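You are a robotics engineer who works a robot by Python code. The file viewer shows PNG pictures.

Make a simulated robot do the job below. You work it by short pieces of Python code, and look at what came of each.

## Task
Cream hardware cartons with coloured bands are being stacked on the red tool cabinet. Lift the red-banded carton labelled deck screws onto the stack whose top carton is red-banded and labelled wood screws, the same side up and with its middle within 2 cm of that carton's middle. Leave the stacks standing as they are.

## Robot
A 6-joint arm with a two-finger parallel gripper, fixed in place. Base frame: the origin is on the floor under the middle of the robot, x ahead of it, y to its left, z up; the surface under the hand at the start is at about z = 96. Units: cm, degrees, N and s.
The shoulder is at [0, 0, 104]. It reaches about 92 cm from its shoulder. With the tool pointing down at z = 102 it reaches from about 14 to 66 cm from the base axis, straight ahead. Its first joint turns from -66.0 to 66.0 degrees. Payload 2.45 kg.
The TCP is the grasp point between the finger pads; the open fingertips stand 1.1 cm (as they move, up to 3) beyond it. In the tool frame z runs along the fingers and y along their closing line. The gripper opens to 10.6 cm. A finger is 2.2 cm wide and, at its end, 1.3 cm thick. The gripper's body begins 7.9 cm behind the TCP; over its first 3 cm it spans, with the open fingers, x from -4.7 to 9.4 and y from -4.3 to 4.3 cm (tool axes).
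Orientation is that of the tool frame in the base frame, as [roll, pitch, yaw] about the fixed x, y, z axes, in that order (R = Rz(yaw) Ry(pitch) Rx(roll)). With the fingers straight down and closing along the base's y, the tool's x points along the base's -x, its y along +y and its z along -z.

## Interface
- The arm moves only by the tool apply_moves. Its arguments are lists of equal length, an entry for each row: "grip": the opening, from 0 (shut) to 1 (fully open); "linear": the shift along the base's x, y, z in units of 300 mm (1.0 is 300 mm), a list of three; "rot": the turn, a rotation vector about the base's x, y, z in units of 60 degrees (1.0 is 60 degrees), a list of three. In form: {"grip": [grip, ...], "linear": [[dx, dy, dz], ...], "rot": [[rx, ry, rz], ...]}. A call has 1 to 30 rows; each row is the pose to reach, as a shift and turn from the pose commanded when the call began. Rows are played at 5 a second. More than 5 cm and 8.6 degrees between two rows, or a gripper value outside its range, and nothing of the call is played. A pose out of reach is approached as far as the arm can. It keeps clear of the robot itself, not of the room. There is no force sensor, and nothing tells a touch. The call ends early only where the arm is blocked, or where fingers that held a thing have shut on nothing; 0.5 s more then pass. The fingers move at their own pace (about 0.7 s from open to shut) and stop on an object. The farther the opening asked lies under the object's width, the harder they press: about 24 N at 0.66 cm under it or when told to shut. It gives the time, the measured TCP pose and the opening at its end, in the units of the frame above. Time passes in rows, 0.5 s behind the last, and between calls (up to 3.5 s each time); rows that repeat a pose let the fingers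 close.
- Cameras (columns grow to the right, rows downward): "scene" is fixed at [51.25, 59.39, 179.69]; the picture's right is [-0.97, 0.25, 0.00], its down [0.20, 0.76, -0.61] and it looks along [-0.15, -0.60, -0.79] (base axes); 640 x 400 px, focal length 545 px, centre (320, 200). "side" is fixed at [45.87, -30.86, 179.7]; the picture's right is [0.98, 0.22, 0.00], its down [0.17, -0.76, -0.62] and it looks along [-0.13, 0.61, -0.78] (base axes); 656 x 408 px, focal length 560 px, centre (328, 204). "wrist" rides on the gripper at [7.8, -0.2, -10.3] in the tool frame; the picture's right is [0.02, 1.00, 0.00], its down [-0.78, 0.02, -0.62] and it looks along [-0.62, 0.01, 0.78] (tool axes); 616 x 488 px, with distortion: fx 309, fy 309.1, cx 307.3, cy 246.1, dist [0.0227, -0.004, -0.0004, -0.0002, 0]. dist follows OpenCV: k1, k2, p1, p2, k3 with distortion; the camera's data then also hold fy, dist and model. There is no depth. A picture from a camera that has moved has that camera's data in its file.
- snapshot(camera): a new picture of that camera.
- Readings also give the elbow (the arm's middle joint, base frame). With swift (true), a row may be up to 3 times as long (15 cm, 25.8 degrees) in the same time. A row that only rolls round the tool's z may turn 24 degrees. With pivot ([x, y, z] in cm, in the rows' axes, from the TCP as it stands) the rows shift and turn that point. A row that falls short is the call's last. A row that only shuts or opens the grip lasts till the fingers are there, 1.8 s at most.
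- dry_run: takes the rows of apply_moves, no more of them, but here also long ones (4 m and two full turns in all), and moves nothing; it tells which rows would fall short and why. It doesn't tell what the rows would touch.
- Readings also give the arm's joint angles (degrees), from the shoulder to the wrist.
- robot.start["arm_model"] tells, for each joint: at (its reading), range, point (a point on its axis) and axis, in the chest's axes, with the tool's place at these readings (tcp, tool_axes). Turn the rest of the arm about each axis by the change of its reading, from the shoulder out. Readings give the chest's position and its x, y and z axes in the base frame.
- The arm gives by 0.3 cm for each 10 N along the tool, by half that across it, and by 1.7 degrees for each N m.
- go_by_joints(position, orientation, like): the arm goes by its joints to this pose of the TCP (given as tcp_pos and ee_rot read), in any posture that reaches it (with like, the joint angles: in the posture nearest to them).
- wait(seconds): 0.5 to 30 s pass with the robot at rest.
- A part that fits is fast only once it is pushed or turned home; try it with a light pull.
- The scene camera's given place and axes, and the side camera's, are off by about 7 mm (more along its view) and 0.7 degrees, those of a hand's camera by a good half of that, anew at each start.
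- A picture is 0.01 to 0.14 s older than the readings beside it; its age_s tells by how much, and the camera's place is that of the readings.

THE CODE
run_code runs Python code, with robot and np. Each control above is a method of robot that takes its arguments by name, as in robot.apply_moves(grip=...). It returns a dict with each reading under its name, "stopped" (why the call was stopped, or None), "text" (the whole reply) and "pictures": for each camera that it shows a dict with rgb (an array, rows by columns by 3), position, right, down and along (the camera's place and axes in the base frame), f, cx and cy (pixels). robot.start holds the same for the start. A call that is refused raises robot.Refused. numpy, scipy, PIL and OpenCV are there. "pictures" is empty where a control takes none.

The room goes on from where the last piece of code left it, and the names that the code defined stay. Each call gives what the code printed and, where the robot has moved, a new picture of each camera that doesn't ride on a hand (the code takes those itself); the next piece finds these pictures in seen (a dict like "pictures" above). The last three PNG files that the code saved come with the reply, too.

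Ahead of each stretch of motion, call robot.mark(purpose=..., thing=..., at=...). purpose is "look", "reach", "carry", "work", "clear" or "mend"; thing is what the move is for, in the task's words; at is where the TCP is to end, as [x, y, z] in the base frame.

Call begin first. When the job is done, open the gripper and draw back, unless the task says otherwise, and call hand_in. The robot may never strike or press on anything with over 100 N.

Request:
begin()

```text
The code runs in /workdir/runs/start0.
time_s: 0.0
tcp_pos: [30.46, 4.94, 126.91]
ee_rot: [179.9, 0.1, 180.0]
gripper_width: 10.61
joint angles: [-9.0, -7.2, 0.0, 59.4, 0.0, 89.9, 9.0]
elbow: [-3.81, -0.63, 135.09]
chest position: [-0.02, -0.04, 104.13]
chest axes: [[1.0, 0.0, 0.0], [0.0, 1.0, 0.0], [0.0, 0.0, 1.0]]
at 0 s; pictures: scene, side
```

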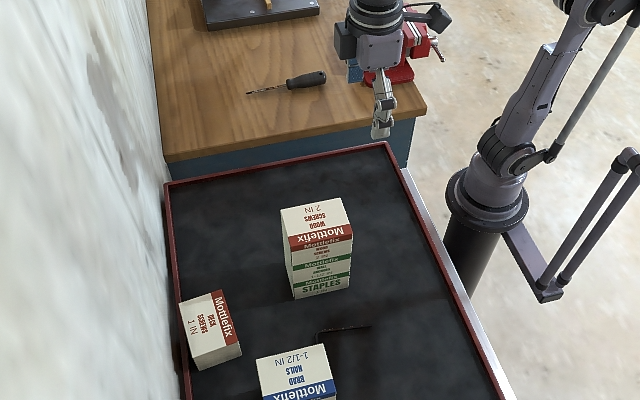

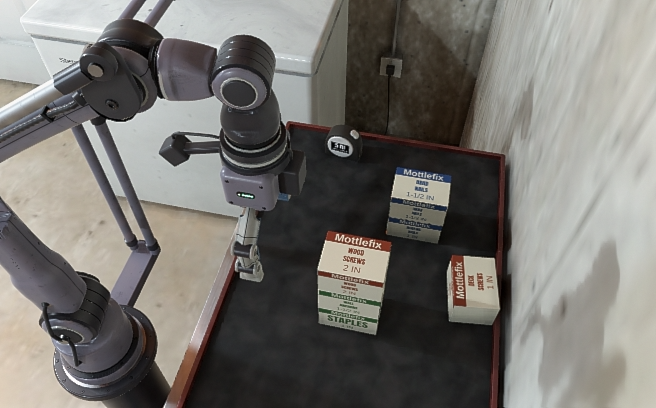

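```python
from PIL import Image
import cv2
S=robot.start
print(S.keys())
for k,v in S.items():
    if k!='pictures': print(k,v)
for k,p in S['pictures'].items():
    print(k,{a:b for a,b in p.items() if a!='rgb'})
def crop(rgb,box,sc,name):
    im=Image.fromarray(np.asarray(rgb).astype(np.uint8)).crop(box)
    im=im.resize((im.width*sc,im.height*sc),Image.BICUBIC); im.save(name)
P=S['pictures']
crop(P['scene']['rgb'],(160,180,380,400),5,'a.png')
crop(P['side']['rgb'],(300,150,520,350),5,'b.png')
w=robot.snapshot(camera='wrist')
print({a:b for a,b in w['pictures']['wrist'].items() if a!='rgb'})
Image.fromarray(w['pictures']['wrist']['rgb']).save('c.png')
```

```text
dict_keys(['stopped', 'text', 'time_s', 'tcp_pos', 'ee_rot', 'gripper_width', 'joint angles', 'elbow', 'chest position', 'chest axes', 'pictures', 'arm_model'])
stopped None
text time_s: 0.0
tcp_pos: [30.46, 4.94, 126.91]
ee_rot: [179.9, 0.1, 180.0]
gripper_width: 10.61
joint angles: [-9.0, -7.2, 0.0, 59.4, 0.0, 89.9, 9.0]
elbow: [-3.81, -0.63, 135.09]
chest position: [-0.02, -0.04, 104.13]
chest axes: [[1.0, 0.0, 0.0], [0.0, 1.0, 0.0], [0.0, 0.0, 1.0]]
time_s 0.0
tcp_pos [30.46, 4.94, 126.91]
ee_rot [179.9, 0.1, 180.0]
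gripper_width 10.61
joint angles [-9.0, -7.2, 0.0, 59.4, 0.0, 89.9, 9.0]
elbow [-3.81, -0.63, 135.09]
chest position [-0.02, -0.04, 104.13]
chest axes [[1.0, 0.0, 0.0], [0.0, 1.0, 0.0], [0.0, 0.0, 1.0]]
arm_model {'at': [-9.04, -7.21, 0.0, 59.4, 0.02, 89.94, 9.03], 'range': [[-64.0, 64.0], [-52.0, 84.0], [0.0, 0.0], [28.0, 167.0], [-164.0, 164.0], [-115.0, 115.0], [-172.0, 172.0]], 'point': [[0.0, 0.0, -11.5], [0.0, 0.0, 0.0], [-1.16, -0.18, 9.29], [-3.87, -0.62, 30.95], [20.61, 3.28, 45.62], [30.49, 4.85, 45.62], [30.49, 4.85, 39.22]], 'axis': [[0.0, 0.0, -1.0], [0.0, 0.0, 0.0], [0.0, 0.0, 0.0], [0.0, 0.0, 0.0], [0.9876, 0.1571, 0.0], [-0.1571, 0.9876, 0.0003], [0.001, 0.0005, -1.0]], 'slides': [False, False, False, False, False, False, False], 'tcp': [30.51, 4.86, 23.02], 'tool_axes': [[-1.0, -0.0002, -0.001], [-0.0002, 1.0, 0.0005], [0.001, 0.0005, -1.0]]}
scene {'position': array([ 51.25,  59.39, 179.69]), 'right': array([-0.9687,  0.2482,  0.    ]), 'down': array([ 0.1957,  0.764 , -0.6148]), 'along': array([-0.1526, -0.5956, -0.7887]), 'f': 544.8, 'cx': 320.0, 'cy': 200.0, 'age_s': 0.098}
wrist {'position': array([ 22.71,   4.71, 137.3 ]), 'right': array([-2.170e-02,  9.998e-01,  1.000e-04]), 'down': array([0.7827, 0.0169, 0.6221]), 'along': array([ 0.6219,  0.0136, -0.7829]), 'f': 309.0, 'cx': 307.3, 'cy': 246.1, 'fy': 309.1, 'dist': array([ 0.0227, -0.004 , -0.0004, -0.0002,  0.    ]), 'model': 'radial', 'age_s': 0.068}
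side {'position': array([ 45.87, -30.86, 179.7 ]), 'right': array([0.9764, 0.216 , 0.    ]), 'down': array([ 0.1688, -0.7633, -0.6236]), 'along': array([-0.1347,  0.6089, -0.7817]), 'f': 560.5, 'cx': 328.0, 'cy': 204.0, 'age_s': 0.09}
{'position': array([ 22.71,   4.71, 137.3 ]), 'right': array([-2.170e-02,  9.998e-01,  1.000e-04]), 'down': array([0.7827, 0.0169, 0.6221]), 'along': array([ 0.6219,  0.0136, -0.7829]), 'f': 309.0, 'cx': 307.3, 'cy': 246.1, 'fy': 309.1, 'dist': array([ 0.0227, -0.004 , -0.0004, -0.0002,  0.    ]), 'model': 'radial', 'age_s': 0.068}
at 0 s; pictures: a.png, b.png, c.png
```

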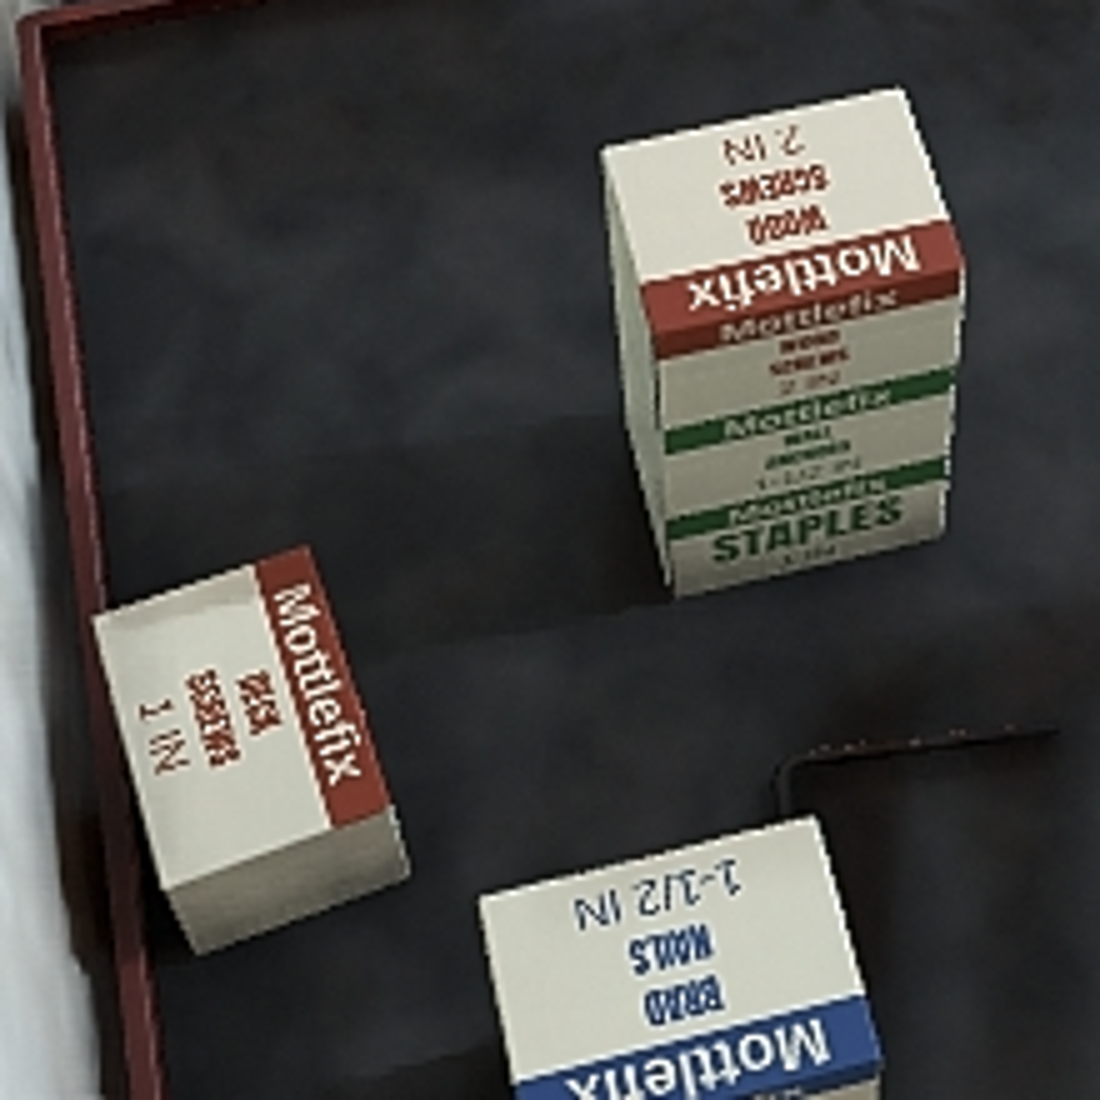

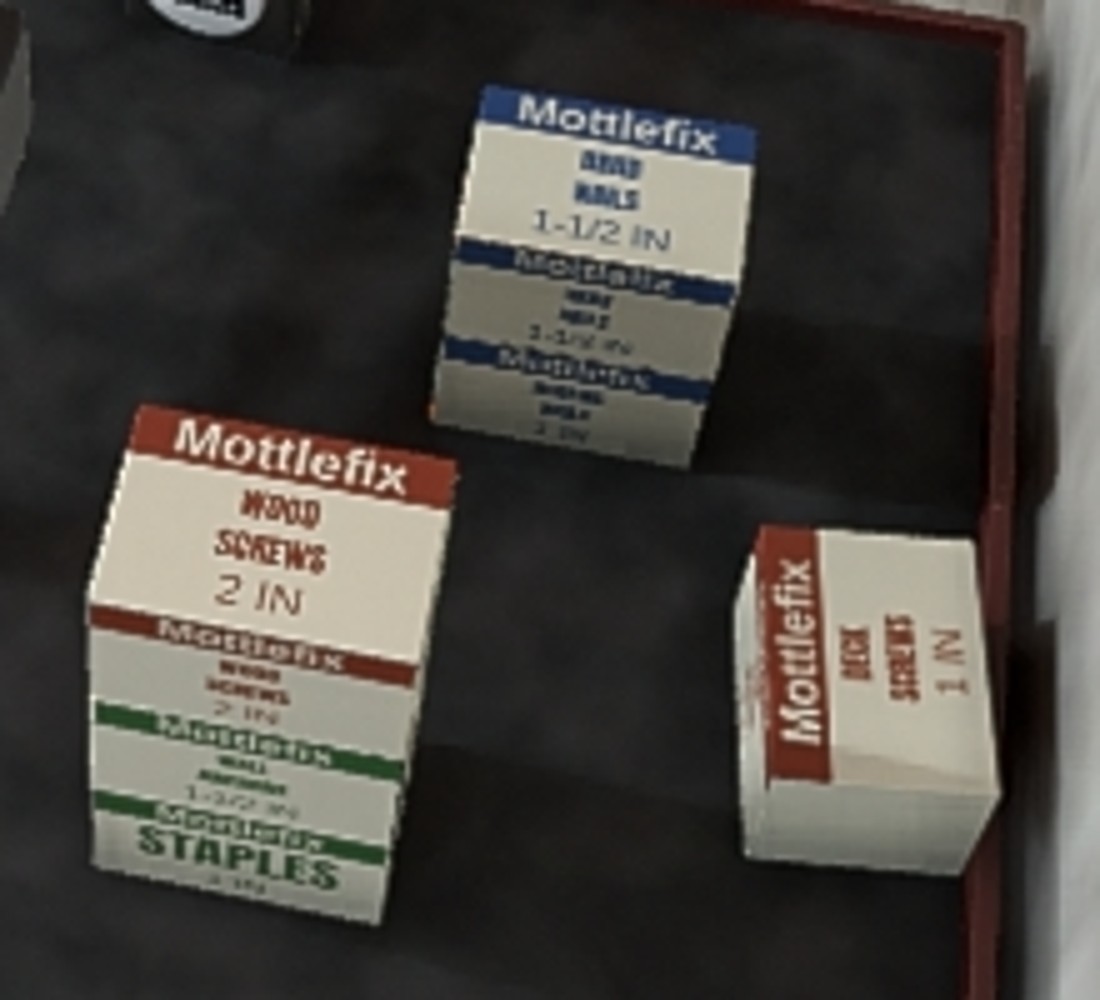

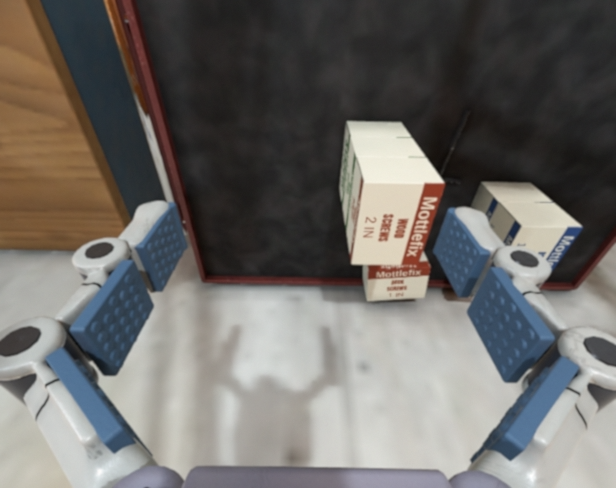

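```python
np.set_printoptions(precision=2,suppress=True)
def ray(p,uv):
    u,v=uv
    if 'dist' in p:
        K=np.array([[p['f'],0,p['cx']],[0,p['fy'],p['cy']],[0,0,1]])
        x,y=cv2.undistortPoints(np.array([[[u,v]]],float),K,np.array(p['dist']))[0,0]
    else: x,y=(u-p['cx'])/p['f'],(v-p['cy'])/p['f']
    d=p['along']+x*p['right']+y*p['down']
    return np.array(p['position']),d/np.linalg.norm(d)
def tri(*rs):
    A=np.zeros((3,3));b=np.zeros(3)
    for o,d in rs:
        M=np.eye(3)-np.outer(d,d);A+=M;b+=M@o
    X=np.linalg.solve(A,b)
    return X,[round(float(np.linalg.norm(np.cross(X-o,d))),2) for o,d in rs]
def onz(p,uv,z):
    o,d=ray(p,uv);return o+d*(z-o[2])/d[2]
def proj(p,X):
    d=np.array(X)-p['position'];x,y,z=d@p['right'],d@p['down'],d@p['along']
    x/=z;y/=z
    if 'dist' in p:
        k1,k2,p1,p2,k3=p['dist'];r2=x*x+y*y;s=1+k1*r2+k2*r2*r2
        x,y=x*s+2*p1*x*y+p2*(r2+2*x*x),y*s+p1*(r2+2*y*y)+2*p2*x*y
    return np.array([p['cx']+p['f']*x,p['cy']+p.get('fy',p['f'])*y])
sc=lambda u,v:(160+u/5,180+v/5); sd=lambda u,v:(300+u/5,150+v/5)
deck=[((307,545),(768,779)),((95,620),(1000,793)),((165,890),(975,540)),((390,806),(762,526))]
wood=[((901,88),(90,602)),((602,150),(416,665)),((655,333),(458,458)),((963,265),(140,403))]
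blue=[((817,815),(455,236)),((481,896),(737,283))]
out={}
for n,L in (('deck',deck),('wood',wood),('blue',blue)):
    Xs=[]
    for a,b in L:
        X,e=tri(ray(P['scene'],sc(*a)),ray(P['side'],sd(*b)));print(n,X,e);Xs.append(X)
    Xs=np.array(Xs);out[n]=Xs
    print(' centre',Xs.mean(0))
    for i in range(len(Xs)):
        d=Xs[(i+1)%len(Xs)]-Xs[i];print('  ',np.linalg.norm(d).round(2),np.degrees(np.arctan2(d[1],d[0])).round(1))
for z in (95,96,97):
  print(z,'deck bottom',onz(P['scene'],sc(199,955),z),onz(P['scene'],sc(410,874),z),onz(P['side'],sd(746,858),z),onz(P['side'],sd(960,876),z))
  print(z,'wood bottom',onz(P['scene'],sc(676,597),z),onz(P['scene'],sc(943,535),z),onz(P['side'],sd(92,864),z),onz(P['side'],sd(380,925),z))
W0=w['pictures']['wrist']
crop(W0['rgb'],(320,100,480,320),5,'c.png')
crop(P['side']['rgb'],(150,100,330,300),5,'b.png')
crop(P['scene']['rgb'],(310,0,470,160),6,'a.png')
```

```text
deck [ 55.94  14.25 101.85] [0.09, 0.09]
deck [ 62.88  15.28 101.93] [0.0, 0.0]
deck [ 61.77  24.61 101.84] [0.05, 0.05]
deck [ 54.89  23.66 101.82] [0.03, 0.03]
 centre [ 58.87  19.45 101.86]
   7.01 8.4
   9.4 96.8
   6.95 -172.1
   9.47 -83.6
wood [ 35.37   9.33 112.95] [0.19, 0.19]
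wood [ 44.71   9.3  112.87] [0.03, 0.03]
wood [ 44.71  16.31 113.  ] [0.14, 0.14]
wood [ 35.33  16.24 113.  ] [0.12, 0.12]
 centre [ 40.03  12.8  112.96]
   9.34 -0.1
   7.0 90.0
   9.38 -179.6
   6.92 -89.7
blue [ 43.2   29.35 107.17] [0.14, 0.14]
blue [ 52.66  29.33 107.2 ] [0.06, 0.06]
 centre [ 47.93  29.34 107.18]
   9.46 -0.1
   9.46 179.9
95 deck bottom [61.82 23.97 95.  ] [54.92 22.99 95.  ] [56.25 15.13 95.  ] [63.2 16.  95. ]
95 wood bottom [44.41 15.44 95.  ] [34.81 15.41 95.  ] [35.15 10.24 95.  ] [44.81 10.15 95.  ]
96 deck bottom [61.7  24.39 96.  ] [54.87 23.42 96.  ] [56.13 14.58 96.  ] [62.99 15.44 96.  ]
96 wood bottom [44.49 15.96 96.  ] [35.   15.93 96.  ] [35.28  9.75 96.  ] [44.82  9.66 96.  ]
97 deck bottom [61.57 24.81 97.  ] [54.83 23.85 97.  ] [56.01 14.04 97.  ] [62.79 14.89 97.  ]
97 wood bottom [44.57 16.48 97.  ] [35.19 16.45 97.  ] [35.4   9.27 97.  ] [44.83  9.18 97.  ]
at 0 s; pictures: c.png, b.png, a.png
```

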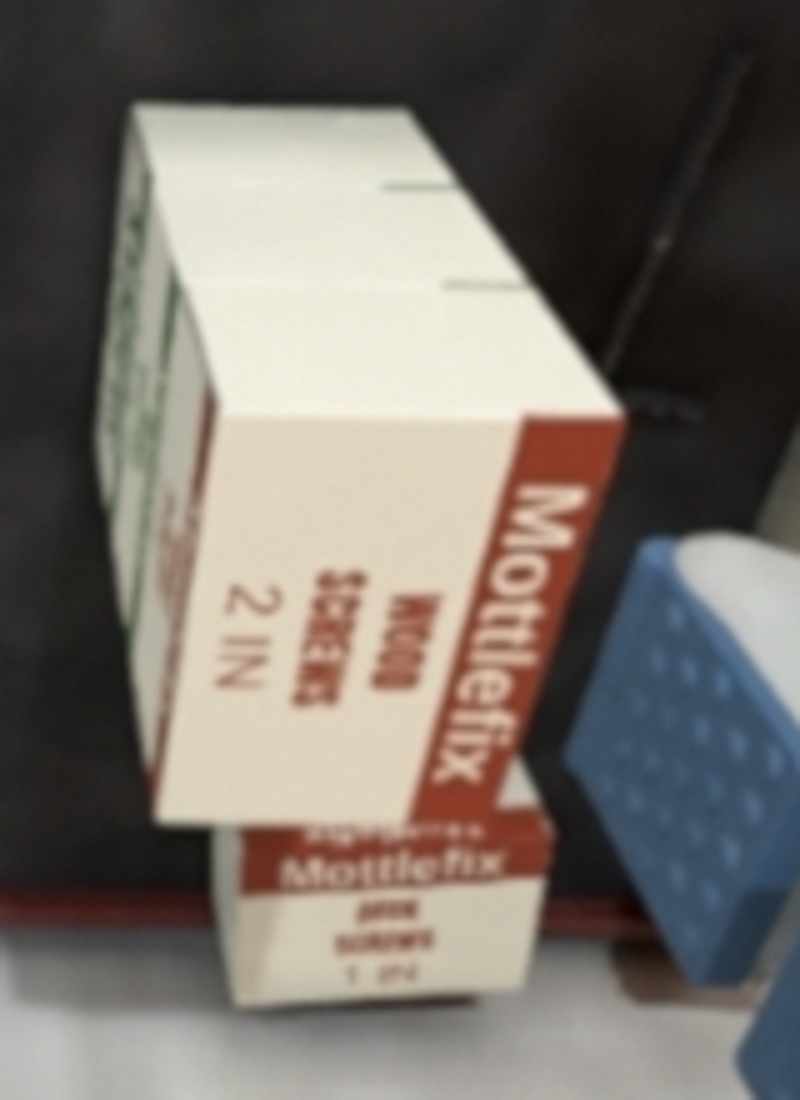

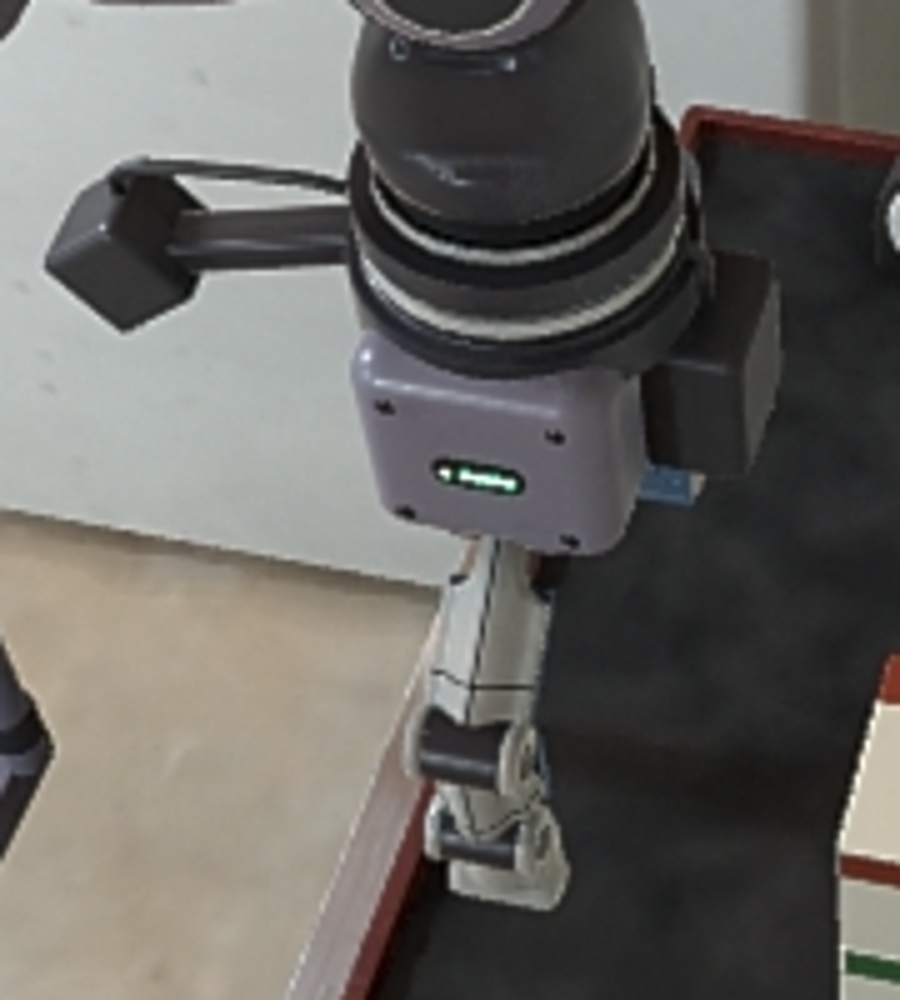

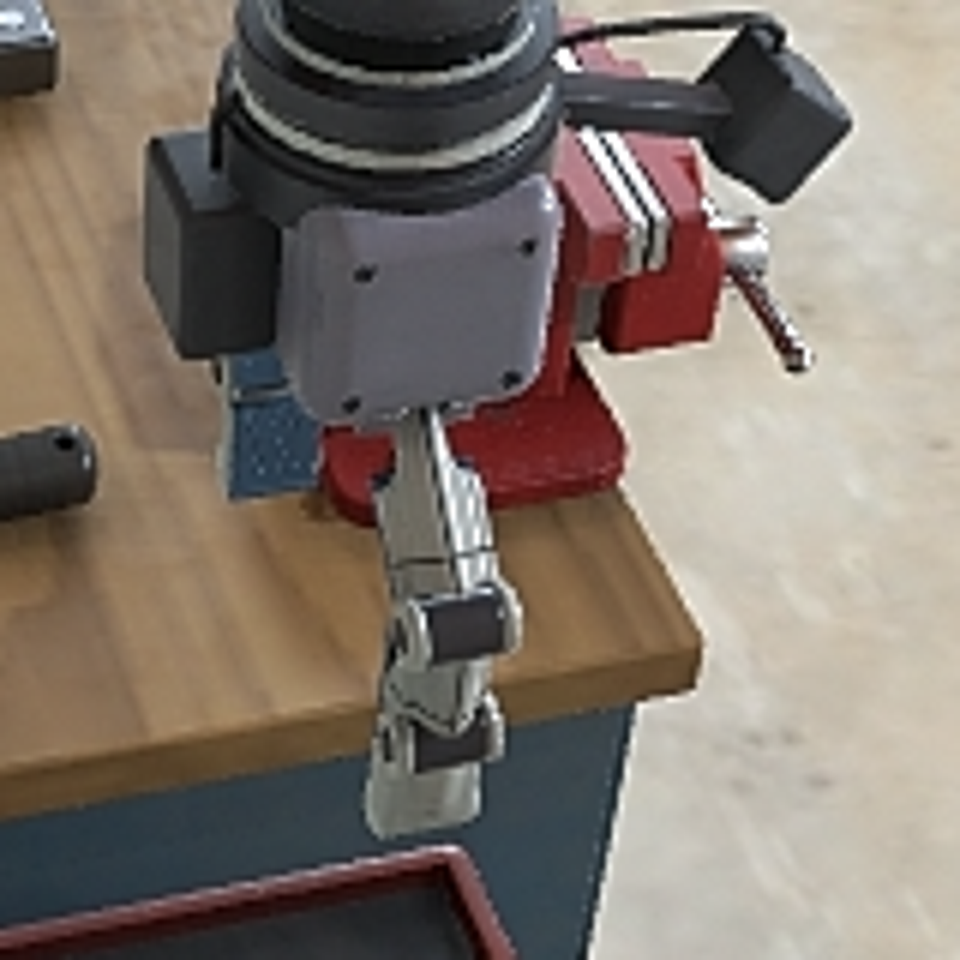

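```python
wc=lambda u,v:(320+u/5,100+v/5)
for X,uv in zip(out['wood'],[(218,415),(155,825),None,(626,414)]):
    print(proj(W0,X), wc(*uv) if uv else None, onz(W0,wc(*uv),113) if uv else None)
for X,uv in zip(out['deck'],[(240,850),(237,1005),(529,990),(554,830)]):
    print(proj(W0,X), wc(*uv), onz(W0,wc(*uv),101.8))
crop(P['scene']['rgb'],(120,120,260,400),4,'a.png')
crop(P['side']['rgb'],(430,100,560,408),4,'b.png')
crop(W0['rgb'],(0,150,616,488),2,'c.png')
```

```text
[357.01 186.87] (363.6, 183.0) [ 34.96   9.84 113.  ]
[345.99 265.84] (351.0, 265.0) [ 44.46   9.8  113.  ]
[412.07 267.77] None None
[436.55 188.16] (445.2, 182.8) [ 34.81  16.84 113.  ]
[363.46 272.37] (368.0, 270.0) [ 55.47  14.91 101.8 ]
[364.05 302.42] (367.4, 301.0) [ 62.65  15.84 101.8 ]
[420.13 298.5 ] (425.8, 298.0) [ 61.66  25.55 101.8 ]
[425.   268.24] (430.8, 266.0) [ 54.42  24.44 101.8 ]
at 0 s; pictures: a.png, b.png, c.png
```

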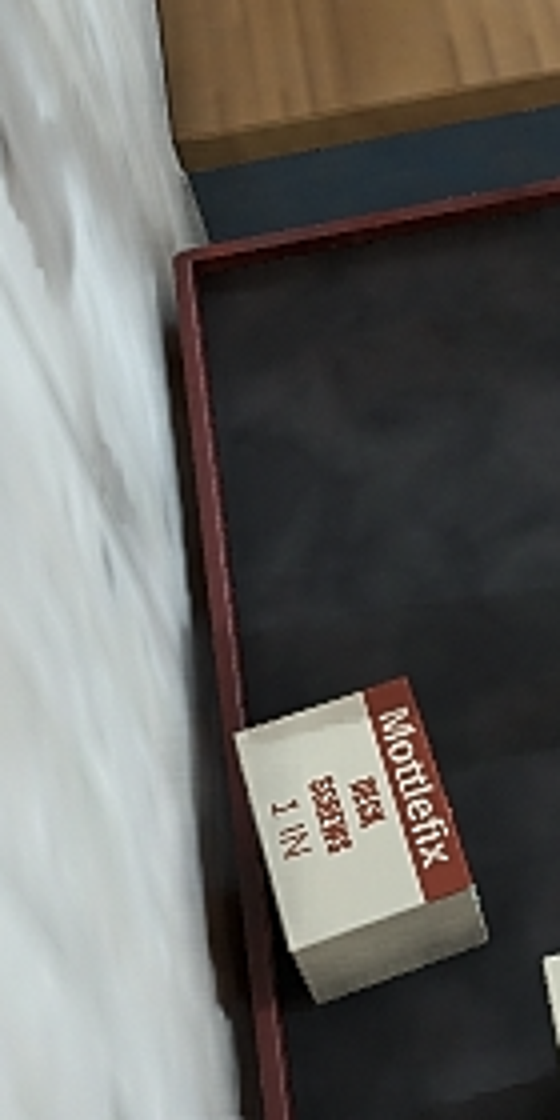

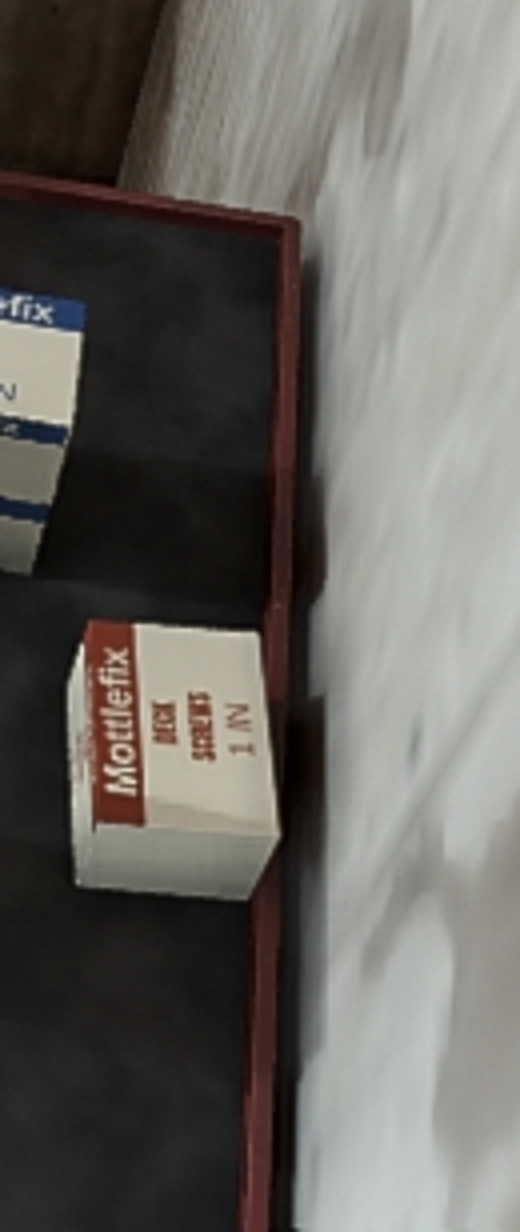

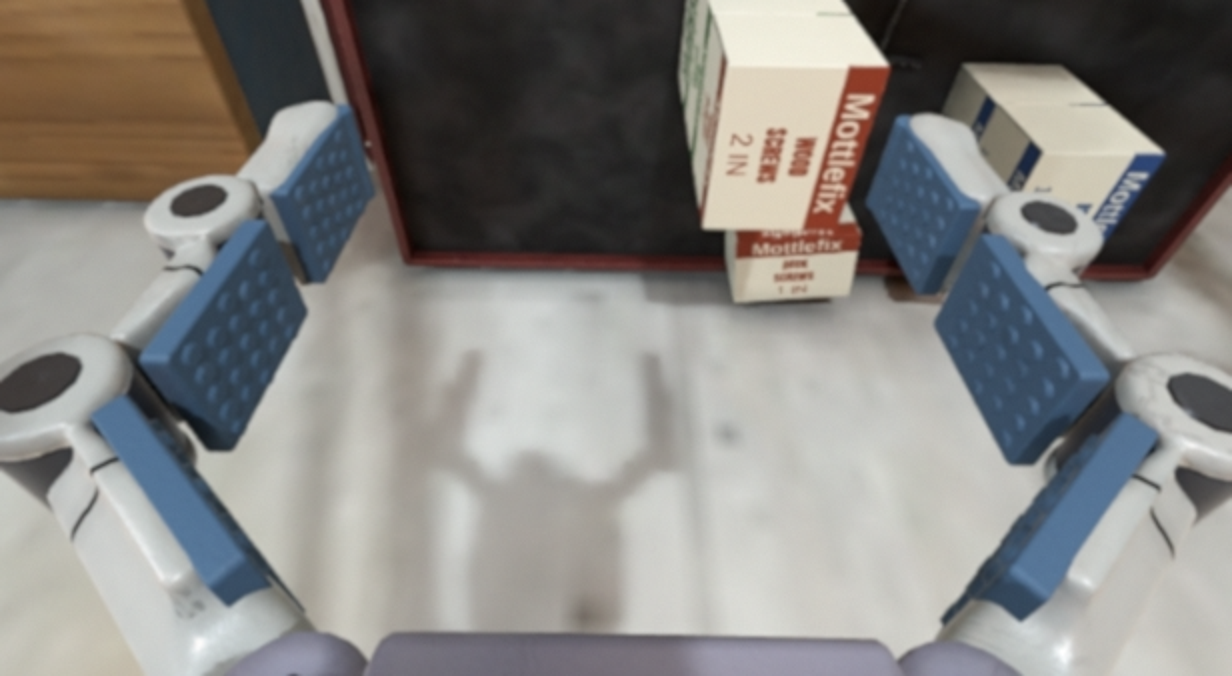

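```python
r1=ray(P['scene'],(147,263));r2=ray(P['side'],(533.5,286.3));r3=ray(W0,(364,366))
print('wall',tri(r1,r2),tri(r1,r2,r3))
print('rim corner -y',tri(ray(P['scene'],(120+175/4,120+253/4)),ray(W0,(202,282.5))))
print('rim corner +y',tri(ray(P['side'],(430+301/4,100+217/4)),ray(W0,(577,290))))
for z in (97,97.5,98):
    print(z,onz(P['scene'],(120+175/4,120+253/4),z),onz(P['scene'],(120+192/4,120+262/4),z),onz(P['side'],(430+301/4,100+217/4),z),onz(P['side'],(430+272/4,100+1200/4),z))
# gripper features
s2=lambda u,v:(310+u/6,v/6); d2=lambda u,v:(150+u/5,100+v/5)
def onx(p,uv,x,ax=0):
    o,d=ray(p,uv);return o+d*(x-o[ax])/d[ax]
print('tip +y', tri(ray(P['scene'],s2(375,835)),ray(P['side'],d2(695,503))))
print('tip -y', tri(ray(P['scene'],s2(230,497)),ray(P['side'],d2(560,895))))
print('cam plug', tri(ray(P['scene'],s2(770,38)),ray(P['side'],d2(120,182))))
for uv in [(147,135),(188,205),(183,357),(143,280)]:
    print('box',[onx(P['scene'],s2(*uv),y,1) for y in (3,7)])
for uv in [(770,255),(742,365),(748,472),(782,370)]:
    print('box',[onx(P['side'],d2(*uv),y,1) for y in (3,7)])
# finger joints in wrist cam on plane x = tcp-1.1
for uv in [(99,250),(73,258),(18,341),(524,258),(551,268),(603,351),(173,203),(449,208),(140,205)]:
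    print(uv,onx(W0,uv,30.46-1.2)-np.array(S['tcp_pos']))
```

```text
wall (array([ 65.07,  13.54, 112.4 ]), [0.08, 0.08]) (array([ 65.04,  13.74, 112.41]), [0.2, 0.18, 0.29])
rim corner -y (array([ 63.83, -13.99,  97.26]), [0.43, 0.43])
rim corner +y (array([64.01, 54.95, 96.76]), [0.53, 0.53])
97 [ 64.06 -14.76  97.  ] [ 63.29 -13.97  97.  ] [63.98 53.96 97.  ] [64.11  2.85 97.  ]
97.5 [ 63.98 -14.31  97.5 ] [ 63.22 -13.53  97.5 ] [63.87 53.45 97.5 ] [64.    2.64 97.5 ]
98 [ 63.9  -13.86  98.  ] [ 63.14 -13.08  98.  ] [63.76 52.93 98.  ] [63.89  2.44 98.  ]
tip +y (array([ 31.56,  10.49, 126.04]), [0.25, 0.25])
tip -y (array([ 31.63,  -1.16, 126.42]), [0.25, 0.25])
cam plug (array([ 22.31,   4.46, 141.01]), [0.32, 0.32])
box [array([ 34.95,   3.  , 140.09]), array([ 36.11,   7.  , 142.9 ])]
box [array([ 34.02,   3.  , 138.24]), array([ 35.24,   7.  , 141.18])]
box [array([ 34.01,   3.  , 134.32]), array([ 35.23,   7.  , 137.54])]
box [array([ 34.97,   3.  , 136.53]), array([ 36.12,   7.  , 139.59])]
box [array([ 36.17,   3.  , 143.27]), array([ 35.02,   7.  , 138.97])]
box [array([ 35.52,   3.  , 140.15]), array([ 34.29,   7.  , 135.48])]
box [array([ 35.5 ,   3.  , 136.97]), array([ 34.28,   7.  , 131.93])]
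box [array([ 36.3,   3. , 140.2]), array([ 35.17,   7.  , 135.53])]
(99, 250) [-1.2  -6.85  2.53]
(73, 258) [-1.2  -7.43  2.95]
(18, 341) [-1.2  -6.95  5.95]
(524, 258) [-1.2   7.06  2.58]
(551, 268) [-1.2   7.65  3.05]
(603, 351) [-1.2   7.05  6.02]
(173, 203) [-1.2  -5.51 -0.5 ]
(449, 208) [-1.2   5.71 -0.51]
(140, 205) [-1.2  -6.73 -0.29]
at 0 s; pictures: none, as the robot has not moved
```

```python
from scipy.spatial.transform import Rotation as Rot
from scipy.interpolate import CubicSpline, PchipInterpolator
cmd={'p':np.array([30.49,4.9,126.97]),'yaw':0.0}
def rows(poses,grips):
    lin=[((np.array(p[:3])-cmd['p'])/30).tolist() for p in poses]
    rot=[[0,0,float((p[3]-cmd['yaw'])/60)] for p in poses]
    g=[float(grips)]*len(poses) if np.isscalar(grips) else [float(x) for x in grips]
    return dict(grip=g,linear=lin,rot=rot)
def go(poses,grips):
    r=robot.apply_moves(**rows(poses,grips))
    cmd['p']=np.array(poses[-1][:3],float);cmd['yaw']=float(poses[-1][3])
    print(r['text']);print('stopped:',r['stopped'])
    return r
def bez(C,n):
    C=np.array(C,float);t=np.linspace(0,1,400)
    from math import comb
    k=len(C)-1
    B=sum(comb(k,i)*((1-t)**(k-i)*t**i)[:,None]*C[i] for i in range(k+1))
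    s=np.r_[0,np.cumsum(np.linalg.norm(np.diff(B[:,:3],axis=0),axis=1))]
    u=np.linspace(0,1,n+1)[1:];u=(1-np.cos(np.pi*u))/2
    return np.array([np.interp(u*s[-1],s,B[:,j]) for j in range(C.shape[1])]).T
path=bez([[*cmd['p'],0],[48,14,126,5],[58.2,19.75,123,7],[58.2,19.75,105.5,7]],16)
print(path, np.linalg.norm(np.diff(path[:,:3],axis=0),axis=1))
print(robot.dry_run(**rows(path,1))['text'])
print(robot.dry_run(**rows([[58.6,19.8,99.2,7],[57,19.3,118,7],[40,13.1,119,-90],[40,13.1,116,-90],[40,13.1,128,-90]],1))['text'])
crop(P['side']['rgb'],(0,0,330,300),3,'b.png')
```

```text
[[ 30.86   5.09 126.95   0.11]
 [ 31.96   5.67 126.88   0.42]
 [ 33.75   6.6  126.76   0.92]
 [ 36.14   7.85 126.55   1.58]
 [ 39.05   9.39 126.2    2.37]
 [ 42.35  11.14 125.64   3.24]
 [ 45.87  13.02 124.73   4.14]
 [ 49.4   14.92 123.3    5.01]
 [ 52.62  16.67 121.16   5.78]
 [ 55.15  18.06 118.27   6.35]
 [ 56.78  18.96 115.     6.71]
 [ 57.64  19.44 111.85   6.89]
 [ 58.03  19.66 109.17   6.97]
 [ 58.17  19.73 107.16   6.99]
 [ 58.2   19.75 105.92   7.  ]
 [ 58.2   19.75 105.5    7.  ]] [1.24 2.02 2.71 3.31 3.77 4.09 4.25 4.25 4.08 3.76 3.3  2.71 2.02 1.24
 0.42]
would fall short: row 10 (row 10: the arm is stretched; short by 4.0 cm and 1.0 degrees; another posture of the arm reaches the last pose)
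would fall short: row 2, 3 (row 2: the arm is stretched; short by 4.3 cm and 0.0 degrees; another posture of the arm reaches the last pose)
at 0 s; pictures: scene, side, b.png
```

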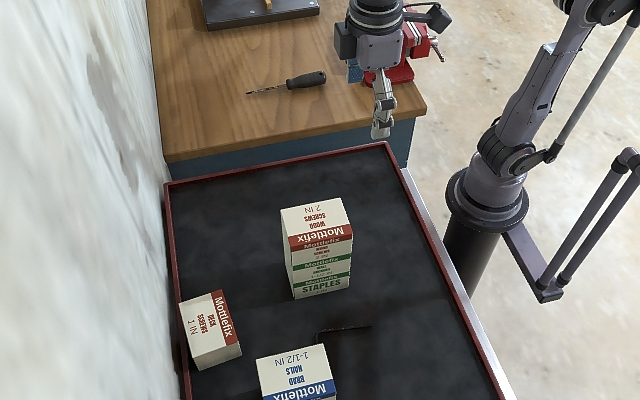

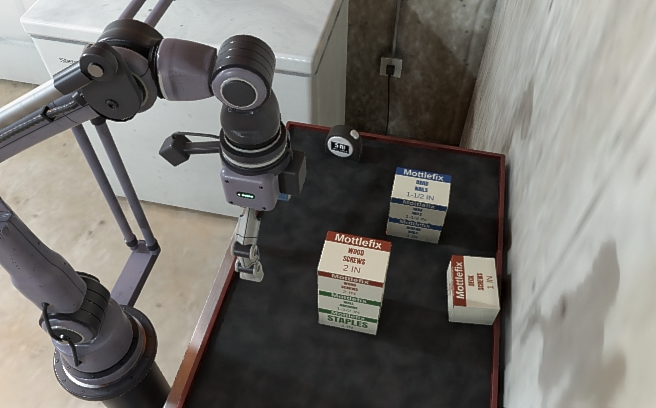

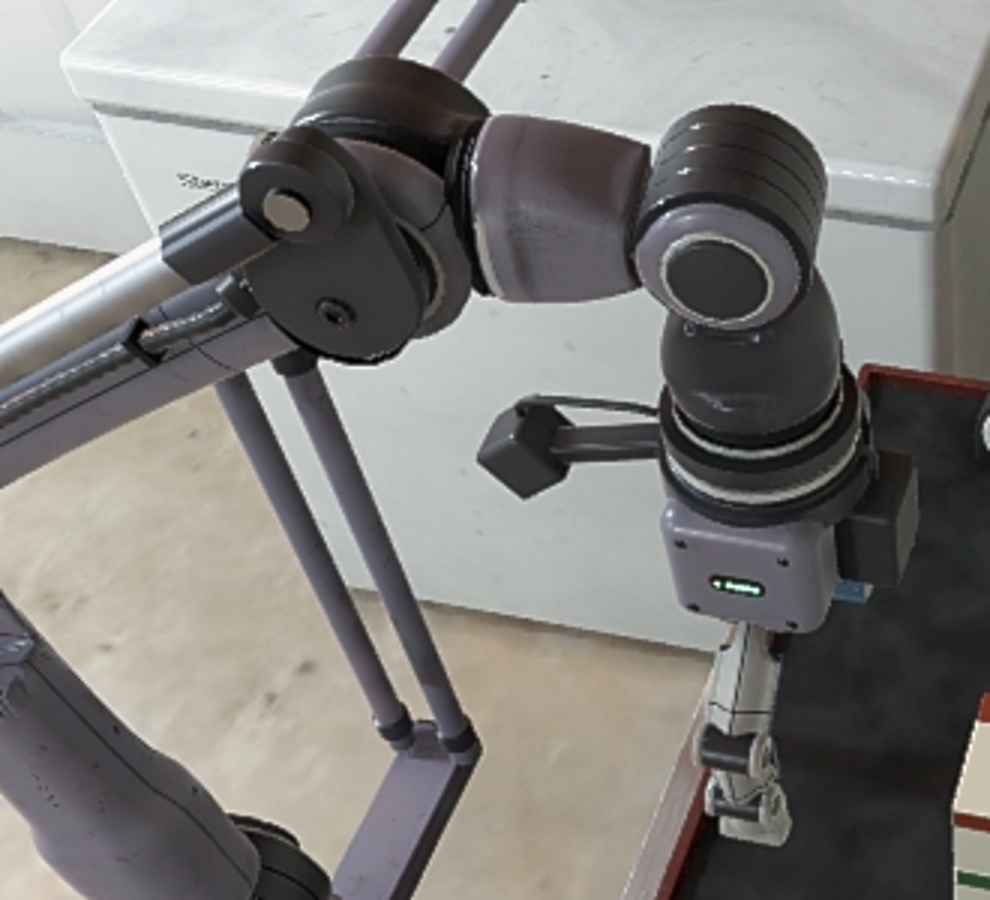

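```python
az=np.radians(18.6)
for z in (99,105,109,113,116,118,120,123,127):
    lo,hi=40,70
    for i in range(6):
        m=(lo+hi)/2
        t=robot.dry_run(**rows([[m*np.cos(az),m*np.sin(az),z,7]],1))['text']
        if 'would fall short' in t and 'none' not in t: hi=m
        else: lo=m;ok=t
    print(z,lo,round(lo*np.cos(az),1))
print(ok)
```

```text
99 67.1875 63.7
105 65.3125 61.9
109 63.4375 60.1
113 61.09375 57.9
116 59.21875 56.1
118 57.8125 54.8
120 55.9375 53.0
123 53.59375 50.8
127 48.90625 46.4
every row is in reach
at 0 s; pictures: scene, side
```

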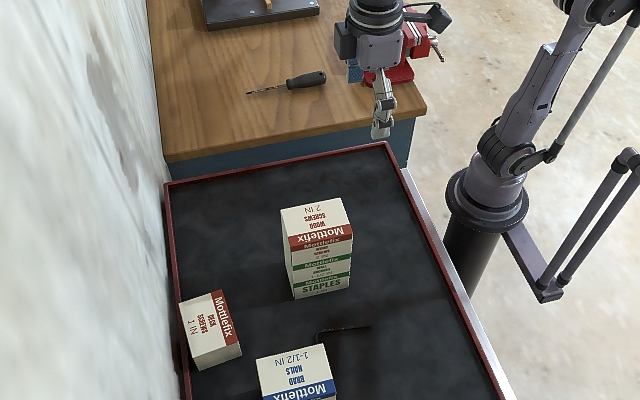

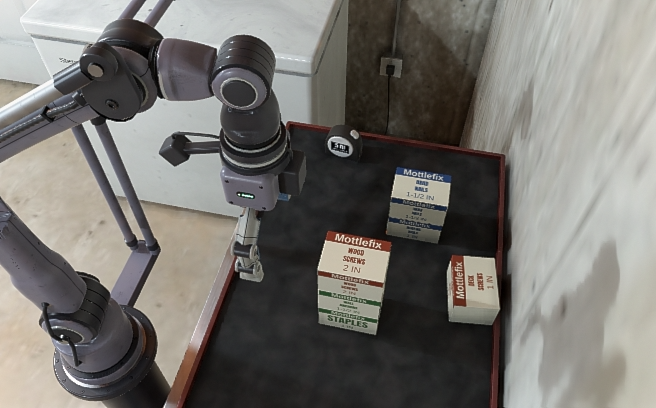

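```python
path=bez([[*cmd['p'],0],[45,12.5,125,4.5],[56.5,19.3,117,7],[58.2,19.75,105.5,7]],15)
ext=lambda p:np.hypot(np.hypot(p[:,0],p[:,1])-13.3,p[:,2]-81.4)
print(np.c_[path,ext(path)], np.linalg.norm(np.diff(path[:,:3],axis=0),axis=1))
t=robot.dry_run(**rows(path,1))['text'];print(t)
```

```text
[[ 30.88   5.1  126.92   0.12  48.95]
 [ 32.03   5.71 126.74   0.47  49.25]
 [ 33.89   6.69 126.39   1.03  49.75]
 [ 36.35   8.01 125.81   1.76  50.44]
 [ 39.27   9.59 124.92   2.6   51.28]
 [ 42.5   11.35 123.66   3.48  52.23]
 [ 45.84  13.18 121.98   4.36  53.2 ]
 [ 49.07  14.96 119.87   5.17  54.07]
 [ 51.98  16.57 117.37   5.85  54.74]
 [ 54.38  17.87 114.6    6.37  55.08]
 [ 56.14  18.81 111.8    6.72  55.06]
 [ 57.26  19.36 109.25   6.91  54.76]
 [ 57.87  19.63 107.22   6.98  54.33]
 [ 58.13  19.73 105.94   7.    53.99]
 [ 58.2   19.75 105.5    7.    53.85]] [1.32 2.13 2.85 3.44 3.89 4.16 4.25 4.16 3.88 3.44 2.84 2.13 1.31 0.44]
every row is in reach
at 0 s; pictures: scene, side
```

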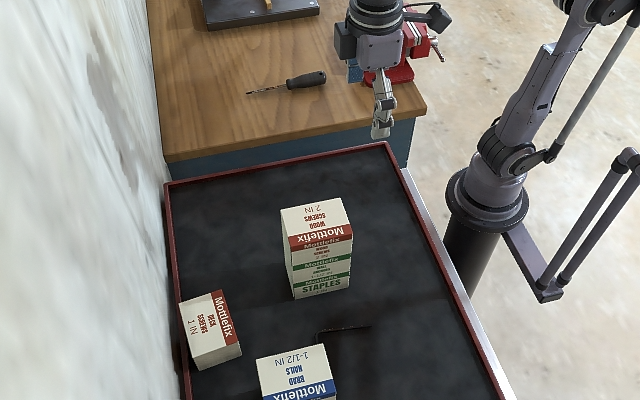

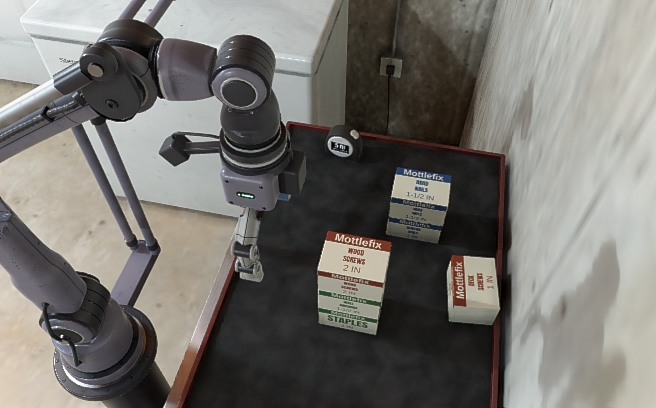

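```python
robot.mark(purpose='reach',thing='red-banded carton labelled deck screws',at=[58.6,19.8,99.4])
r=go(path,1)
W1=robot.snapshot(camera='wrist')['pictures']['wrist']
crop(W1['rgb'],(0,0,616,488),2,'c.png')
print({a:b for a,b in W1.items() if a!='rgb'})
```

```text
time_s: 3.4
tcp_pos: [58.29, 19.74, 105.62]
ee_rot: [-179.9, -0.1, -173.2]
gripper_width: 10.61
joint angles: [-18.7, 47.2, 0.0, 84.1, -0.1, 90.0, 11.9]
elbow: [21.7, 7.52, 124.89]
joints allow a turn about the tool's z of: [160.0, -180.0]
chest position: [-0.02, -0.04, 104.13]
chest axes: [[1.0, 0.0, 0.0], [0.0, 1.0, 0.0], [0.0, 0.0, 1.0]]
stopped: None
{'position': array([ 50.72,  18.57, 115.93]), 'right': array([-0.14,  0.99, -0.  ]), 'down': array([0.78, 0.11, 0.62]), 'along': array([ 0.62,  0.09, -0.78]), 'f': 309.0, 'cx': 307.3, 'cy': 246.1, 'fy': 309.1, 'dist': array([ 0.02, -0.  , -0.  , -0.  ,  0.  ]), 'model': 'radial', 'age_s': 0.073}
at 3 s; pictures: scene, side, c.png
```

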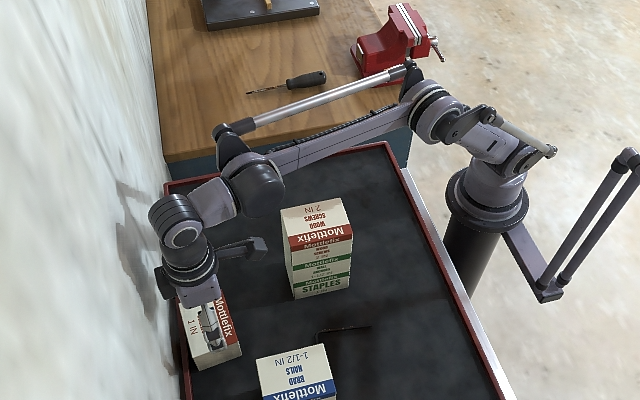

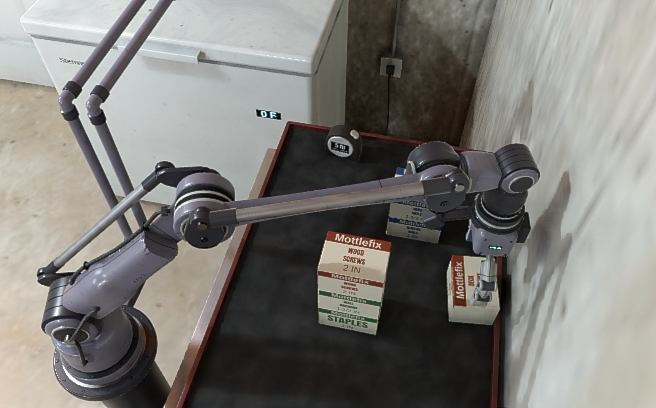

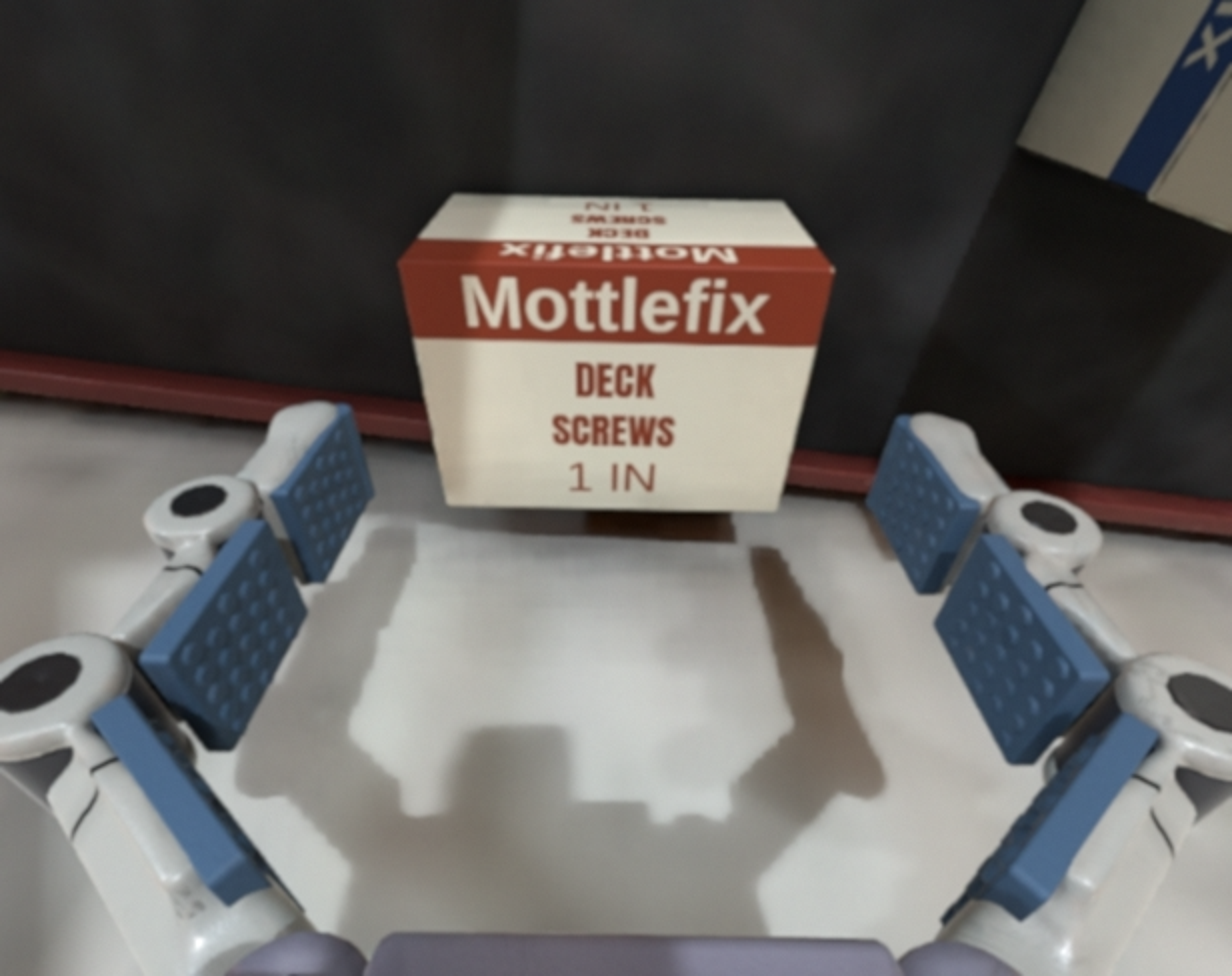

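```python
h=lambda u,v:(u/2-.25,v/2-.25)
cs=[(399,263),(447,505),(777,511),(835,270)]
for z in (101.4,101.6,101.8,102.0):
    Q=np.array([onz(W1,h(*c),z) for c in cs])
    d=np.roll(Q,-1,0)-Q
    print(z,Q.mean(0),np.linalg.norm(d,axis=1),np.degrees(np.arctan2(d[:,1],d[:,0])))
print(Q)
for z in (96,96.3): print([onz(W1,h(*c),z) for c in [(454,194),(783,200)]])
for z in (104.5,104.9):
  F=np.array([onz(W1,h(*c),z) for c in [(351,406),(374,492),(866,502),(897,416)]]);print(F,F.mean(0))
for c,uv in zip(cs,[(240,850),(237,1005),(529,990),(554,830)]):
    print(tri(ray(W1,h(*c)),ray(W0,wc(*uv))))
crop(seen['side']['rgb'],(420,130,580,340),5,'b.png')
crop(seen['scene']['rgb'],(110,170,290,390),5,'a.png')
```

```text
101.4 [ 59.15  19.74 101.4 ] [ 7.25 10.1   7.33 10.1 ] [   6.95   96.69 -173.08  -82.87]
101.6 [ 59.03  19.72 101.6 ] [7.15 9.96 7.23 9.96] [   6.95   96.69 -173.08  -82.87]
101.8 [ 58.92  19.71 101.8 ] [7.05 9.82 7.13 9.82] [   6.95   96.69 -173.08  -82.87]
102.0 [ 58.8   19.69 102.  ] [6.95 9.68 7.03 9.68] [   6.95   96.69 -173.08  -82.87]
[[ 55.93  14.46 102.  ]
 [ 62.84  15.3  102.  ]
 [ 61.71  24.92 102.  ]
 [ 54.73  24.07 102.  ]]
[array([55.9 , 14.46, 96.  ]), array([54.69, 24.16, 96.  ])]
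[array([55.82, 14.52, 96.3 ]), array([54.63, 24.08, 96.3 ])]
[[ 58.19  13.96 104.5 ]
 [ 60.5   14.21 104.5 ]
 [ 59.17  25.79 104.5 ]
 [ 56.8   25.51 104.5 ]] [ 58.66  19.87 104.5 ]
[[ 57.92  14.12 104.9 ]
 [ 60.16  14.36 104.9 ]
 [ 58.87  25.53 104.9 ]
 [ 56.59  25.27 104.9 ]] [ 58.39  19.82 104.9 ]
(array([ 55.67,  14.7 , 101.96]), [0.33, 0.33])
(array([ 62.01,  15.55, 102.63]), [0.22, 0.22])
(array([ 61.89,  25.35, 101.66]), [0.29, 0.29])
(array([ 54.92,  24.56, 101.23]), [0.18, 0.18])
at 3 s; pictures: b.png, a.png
```

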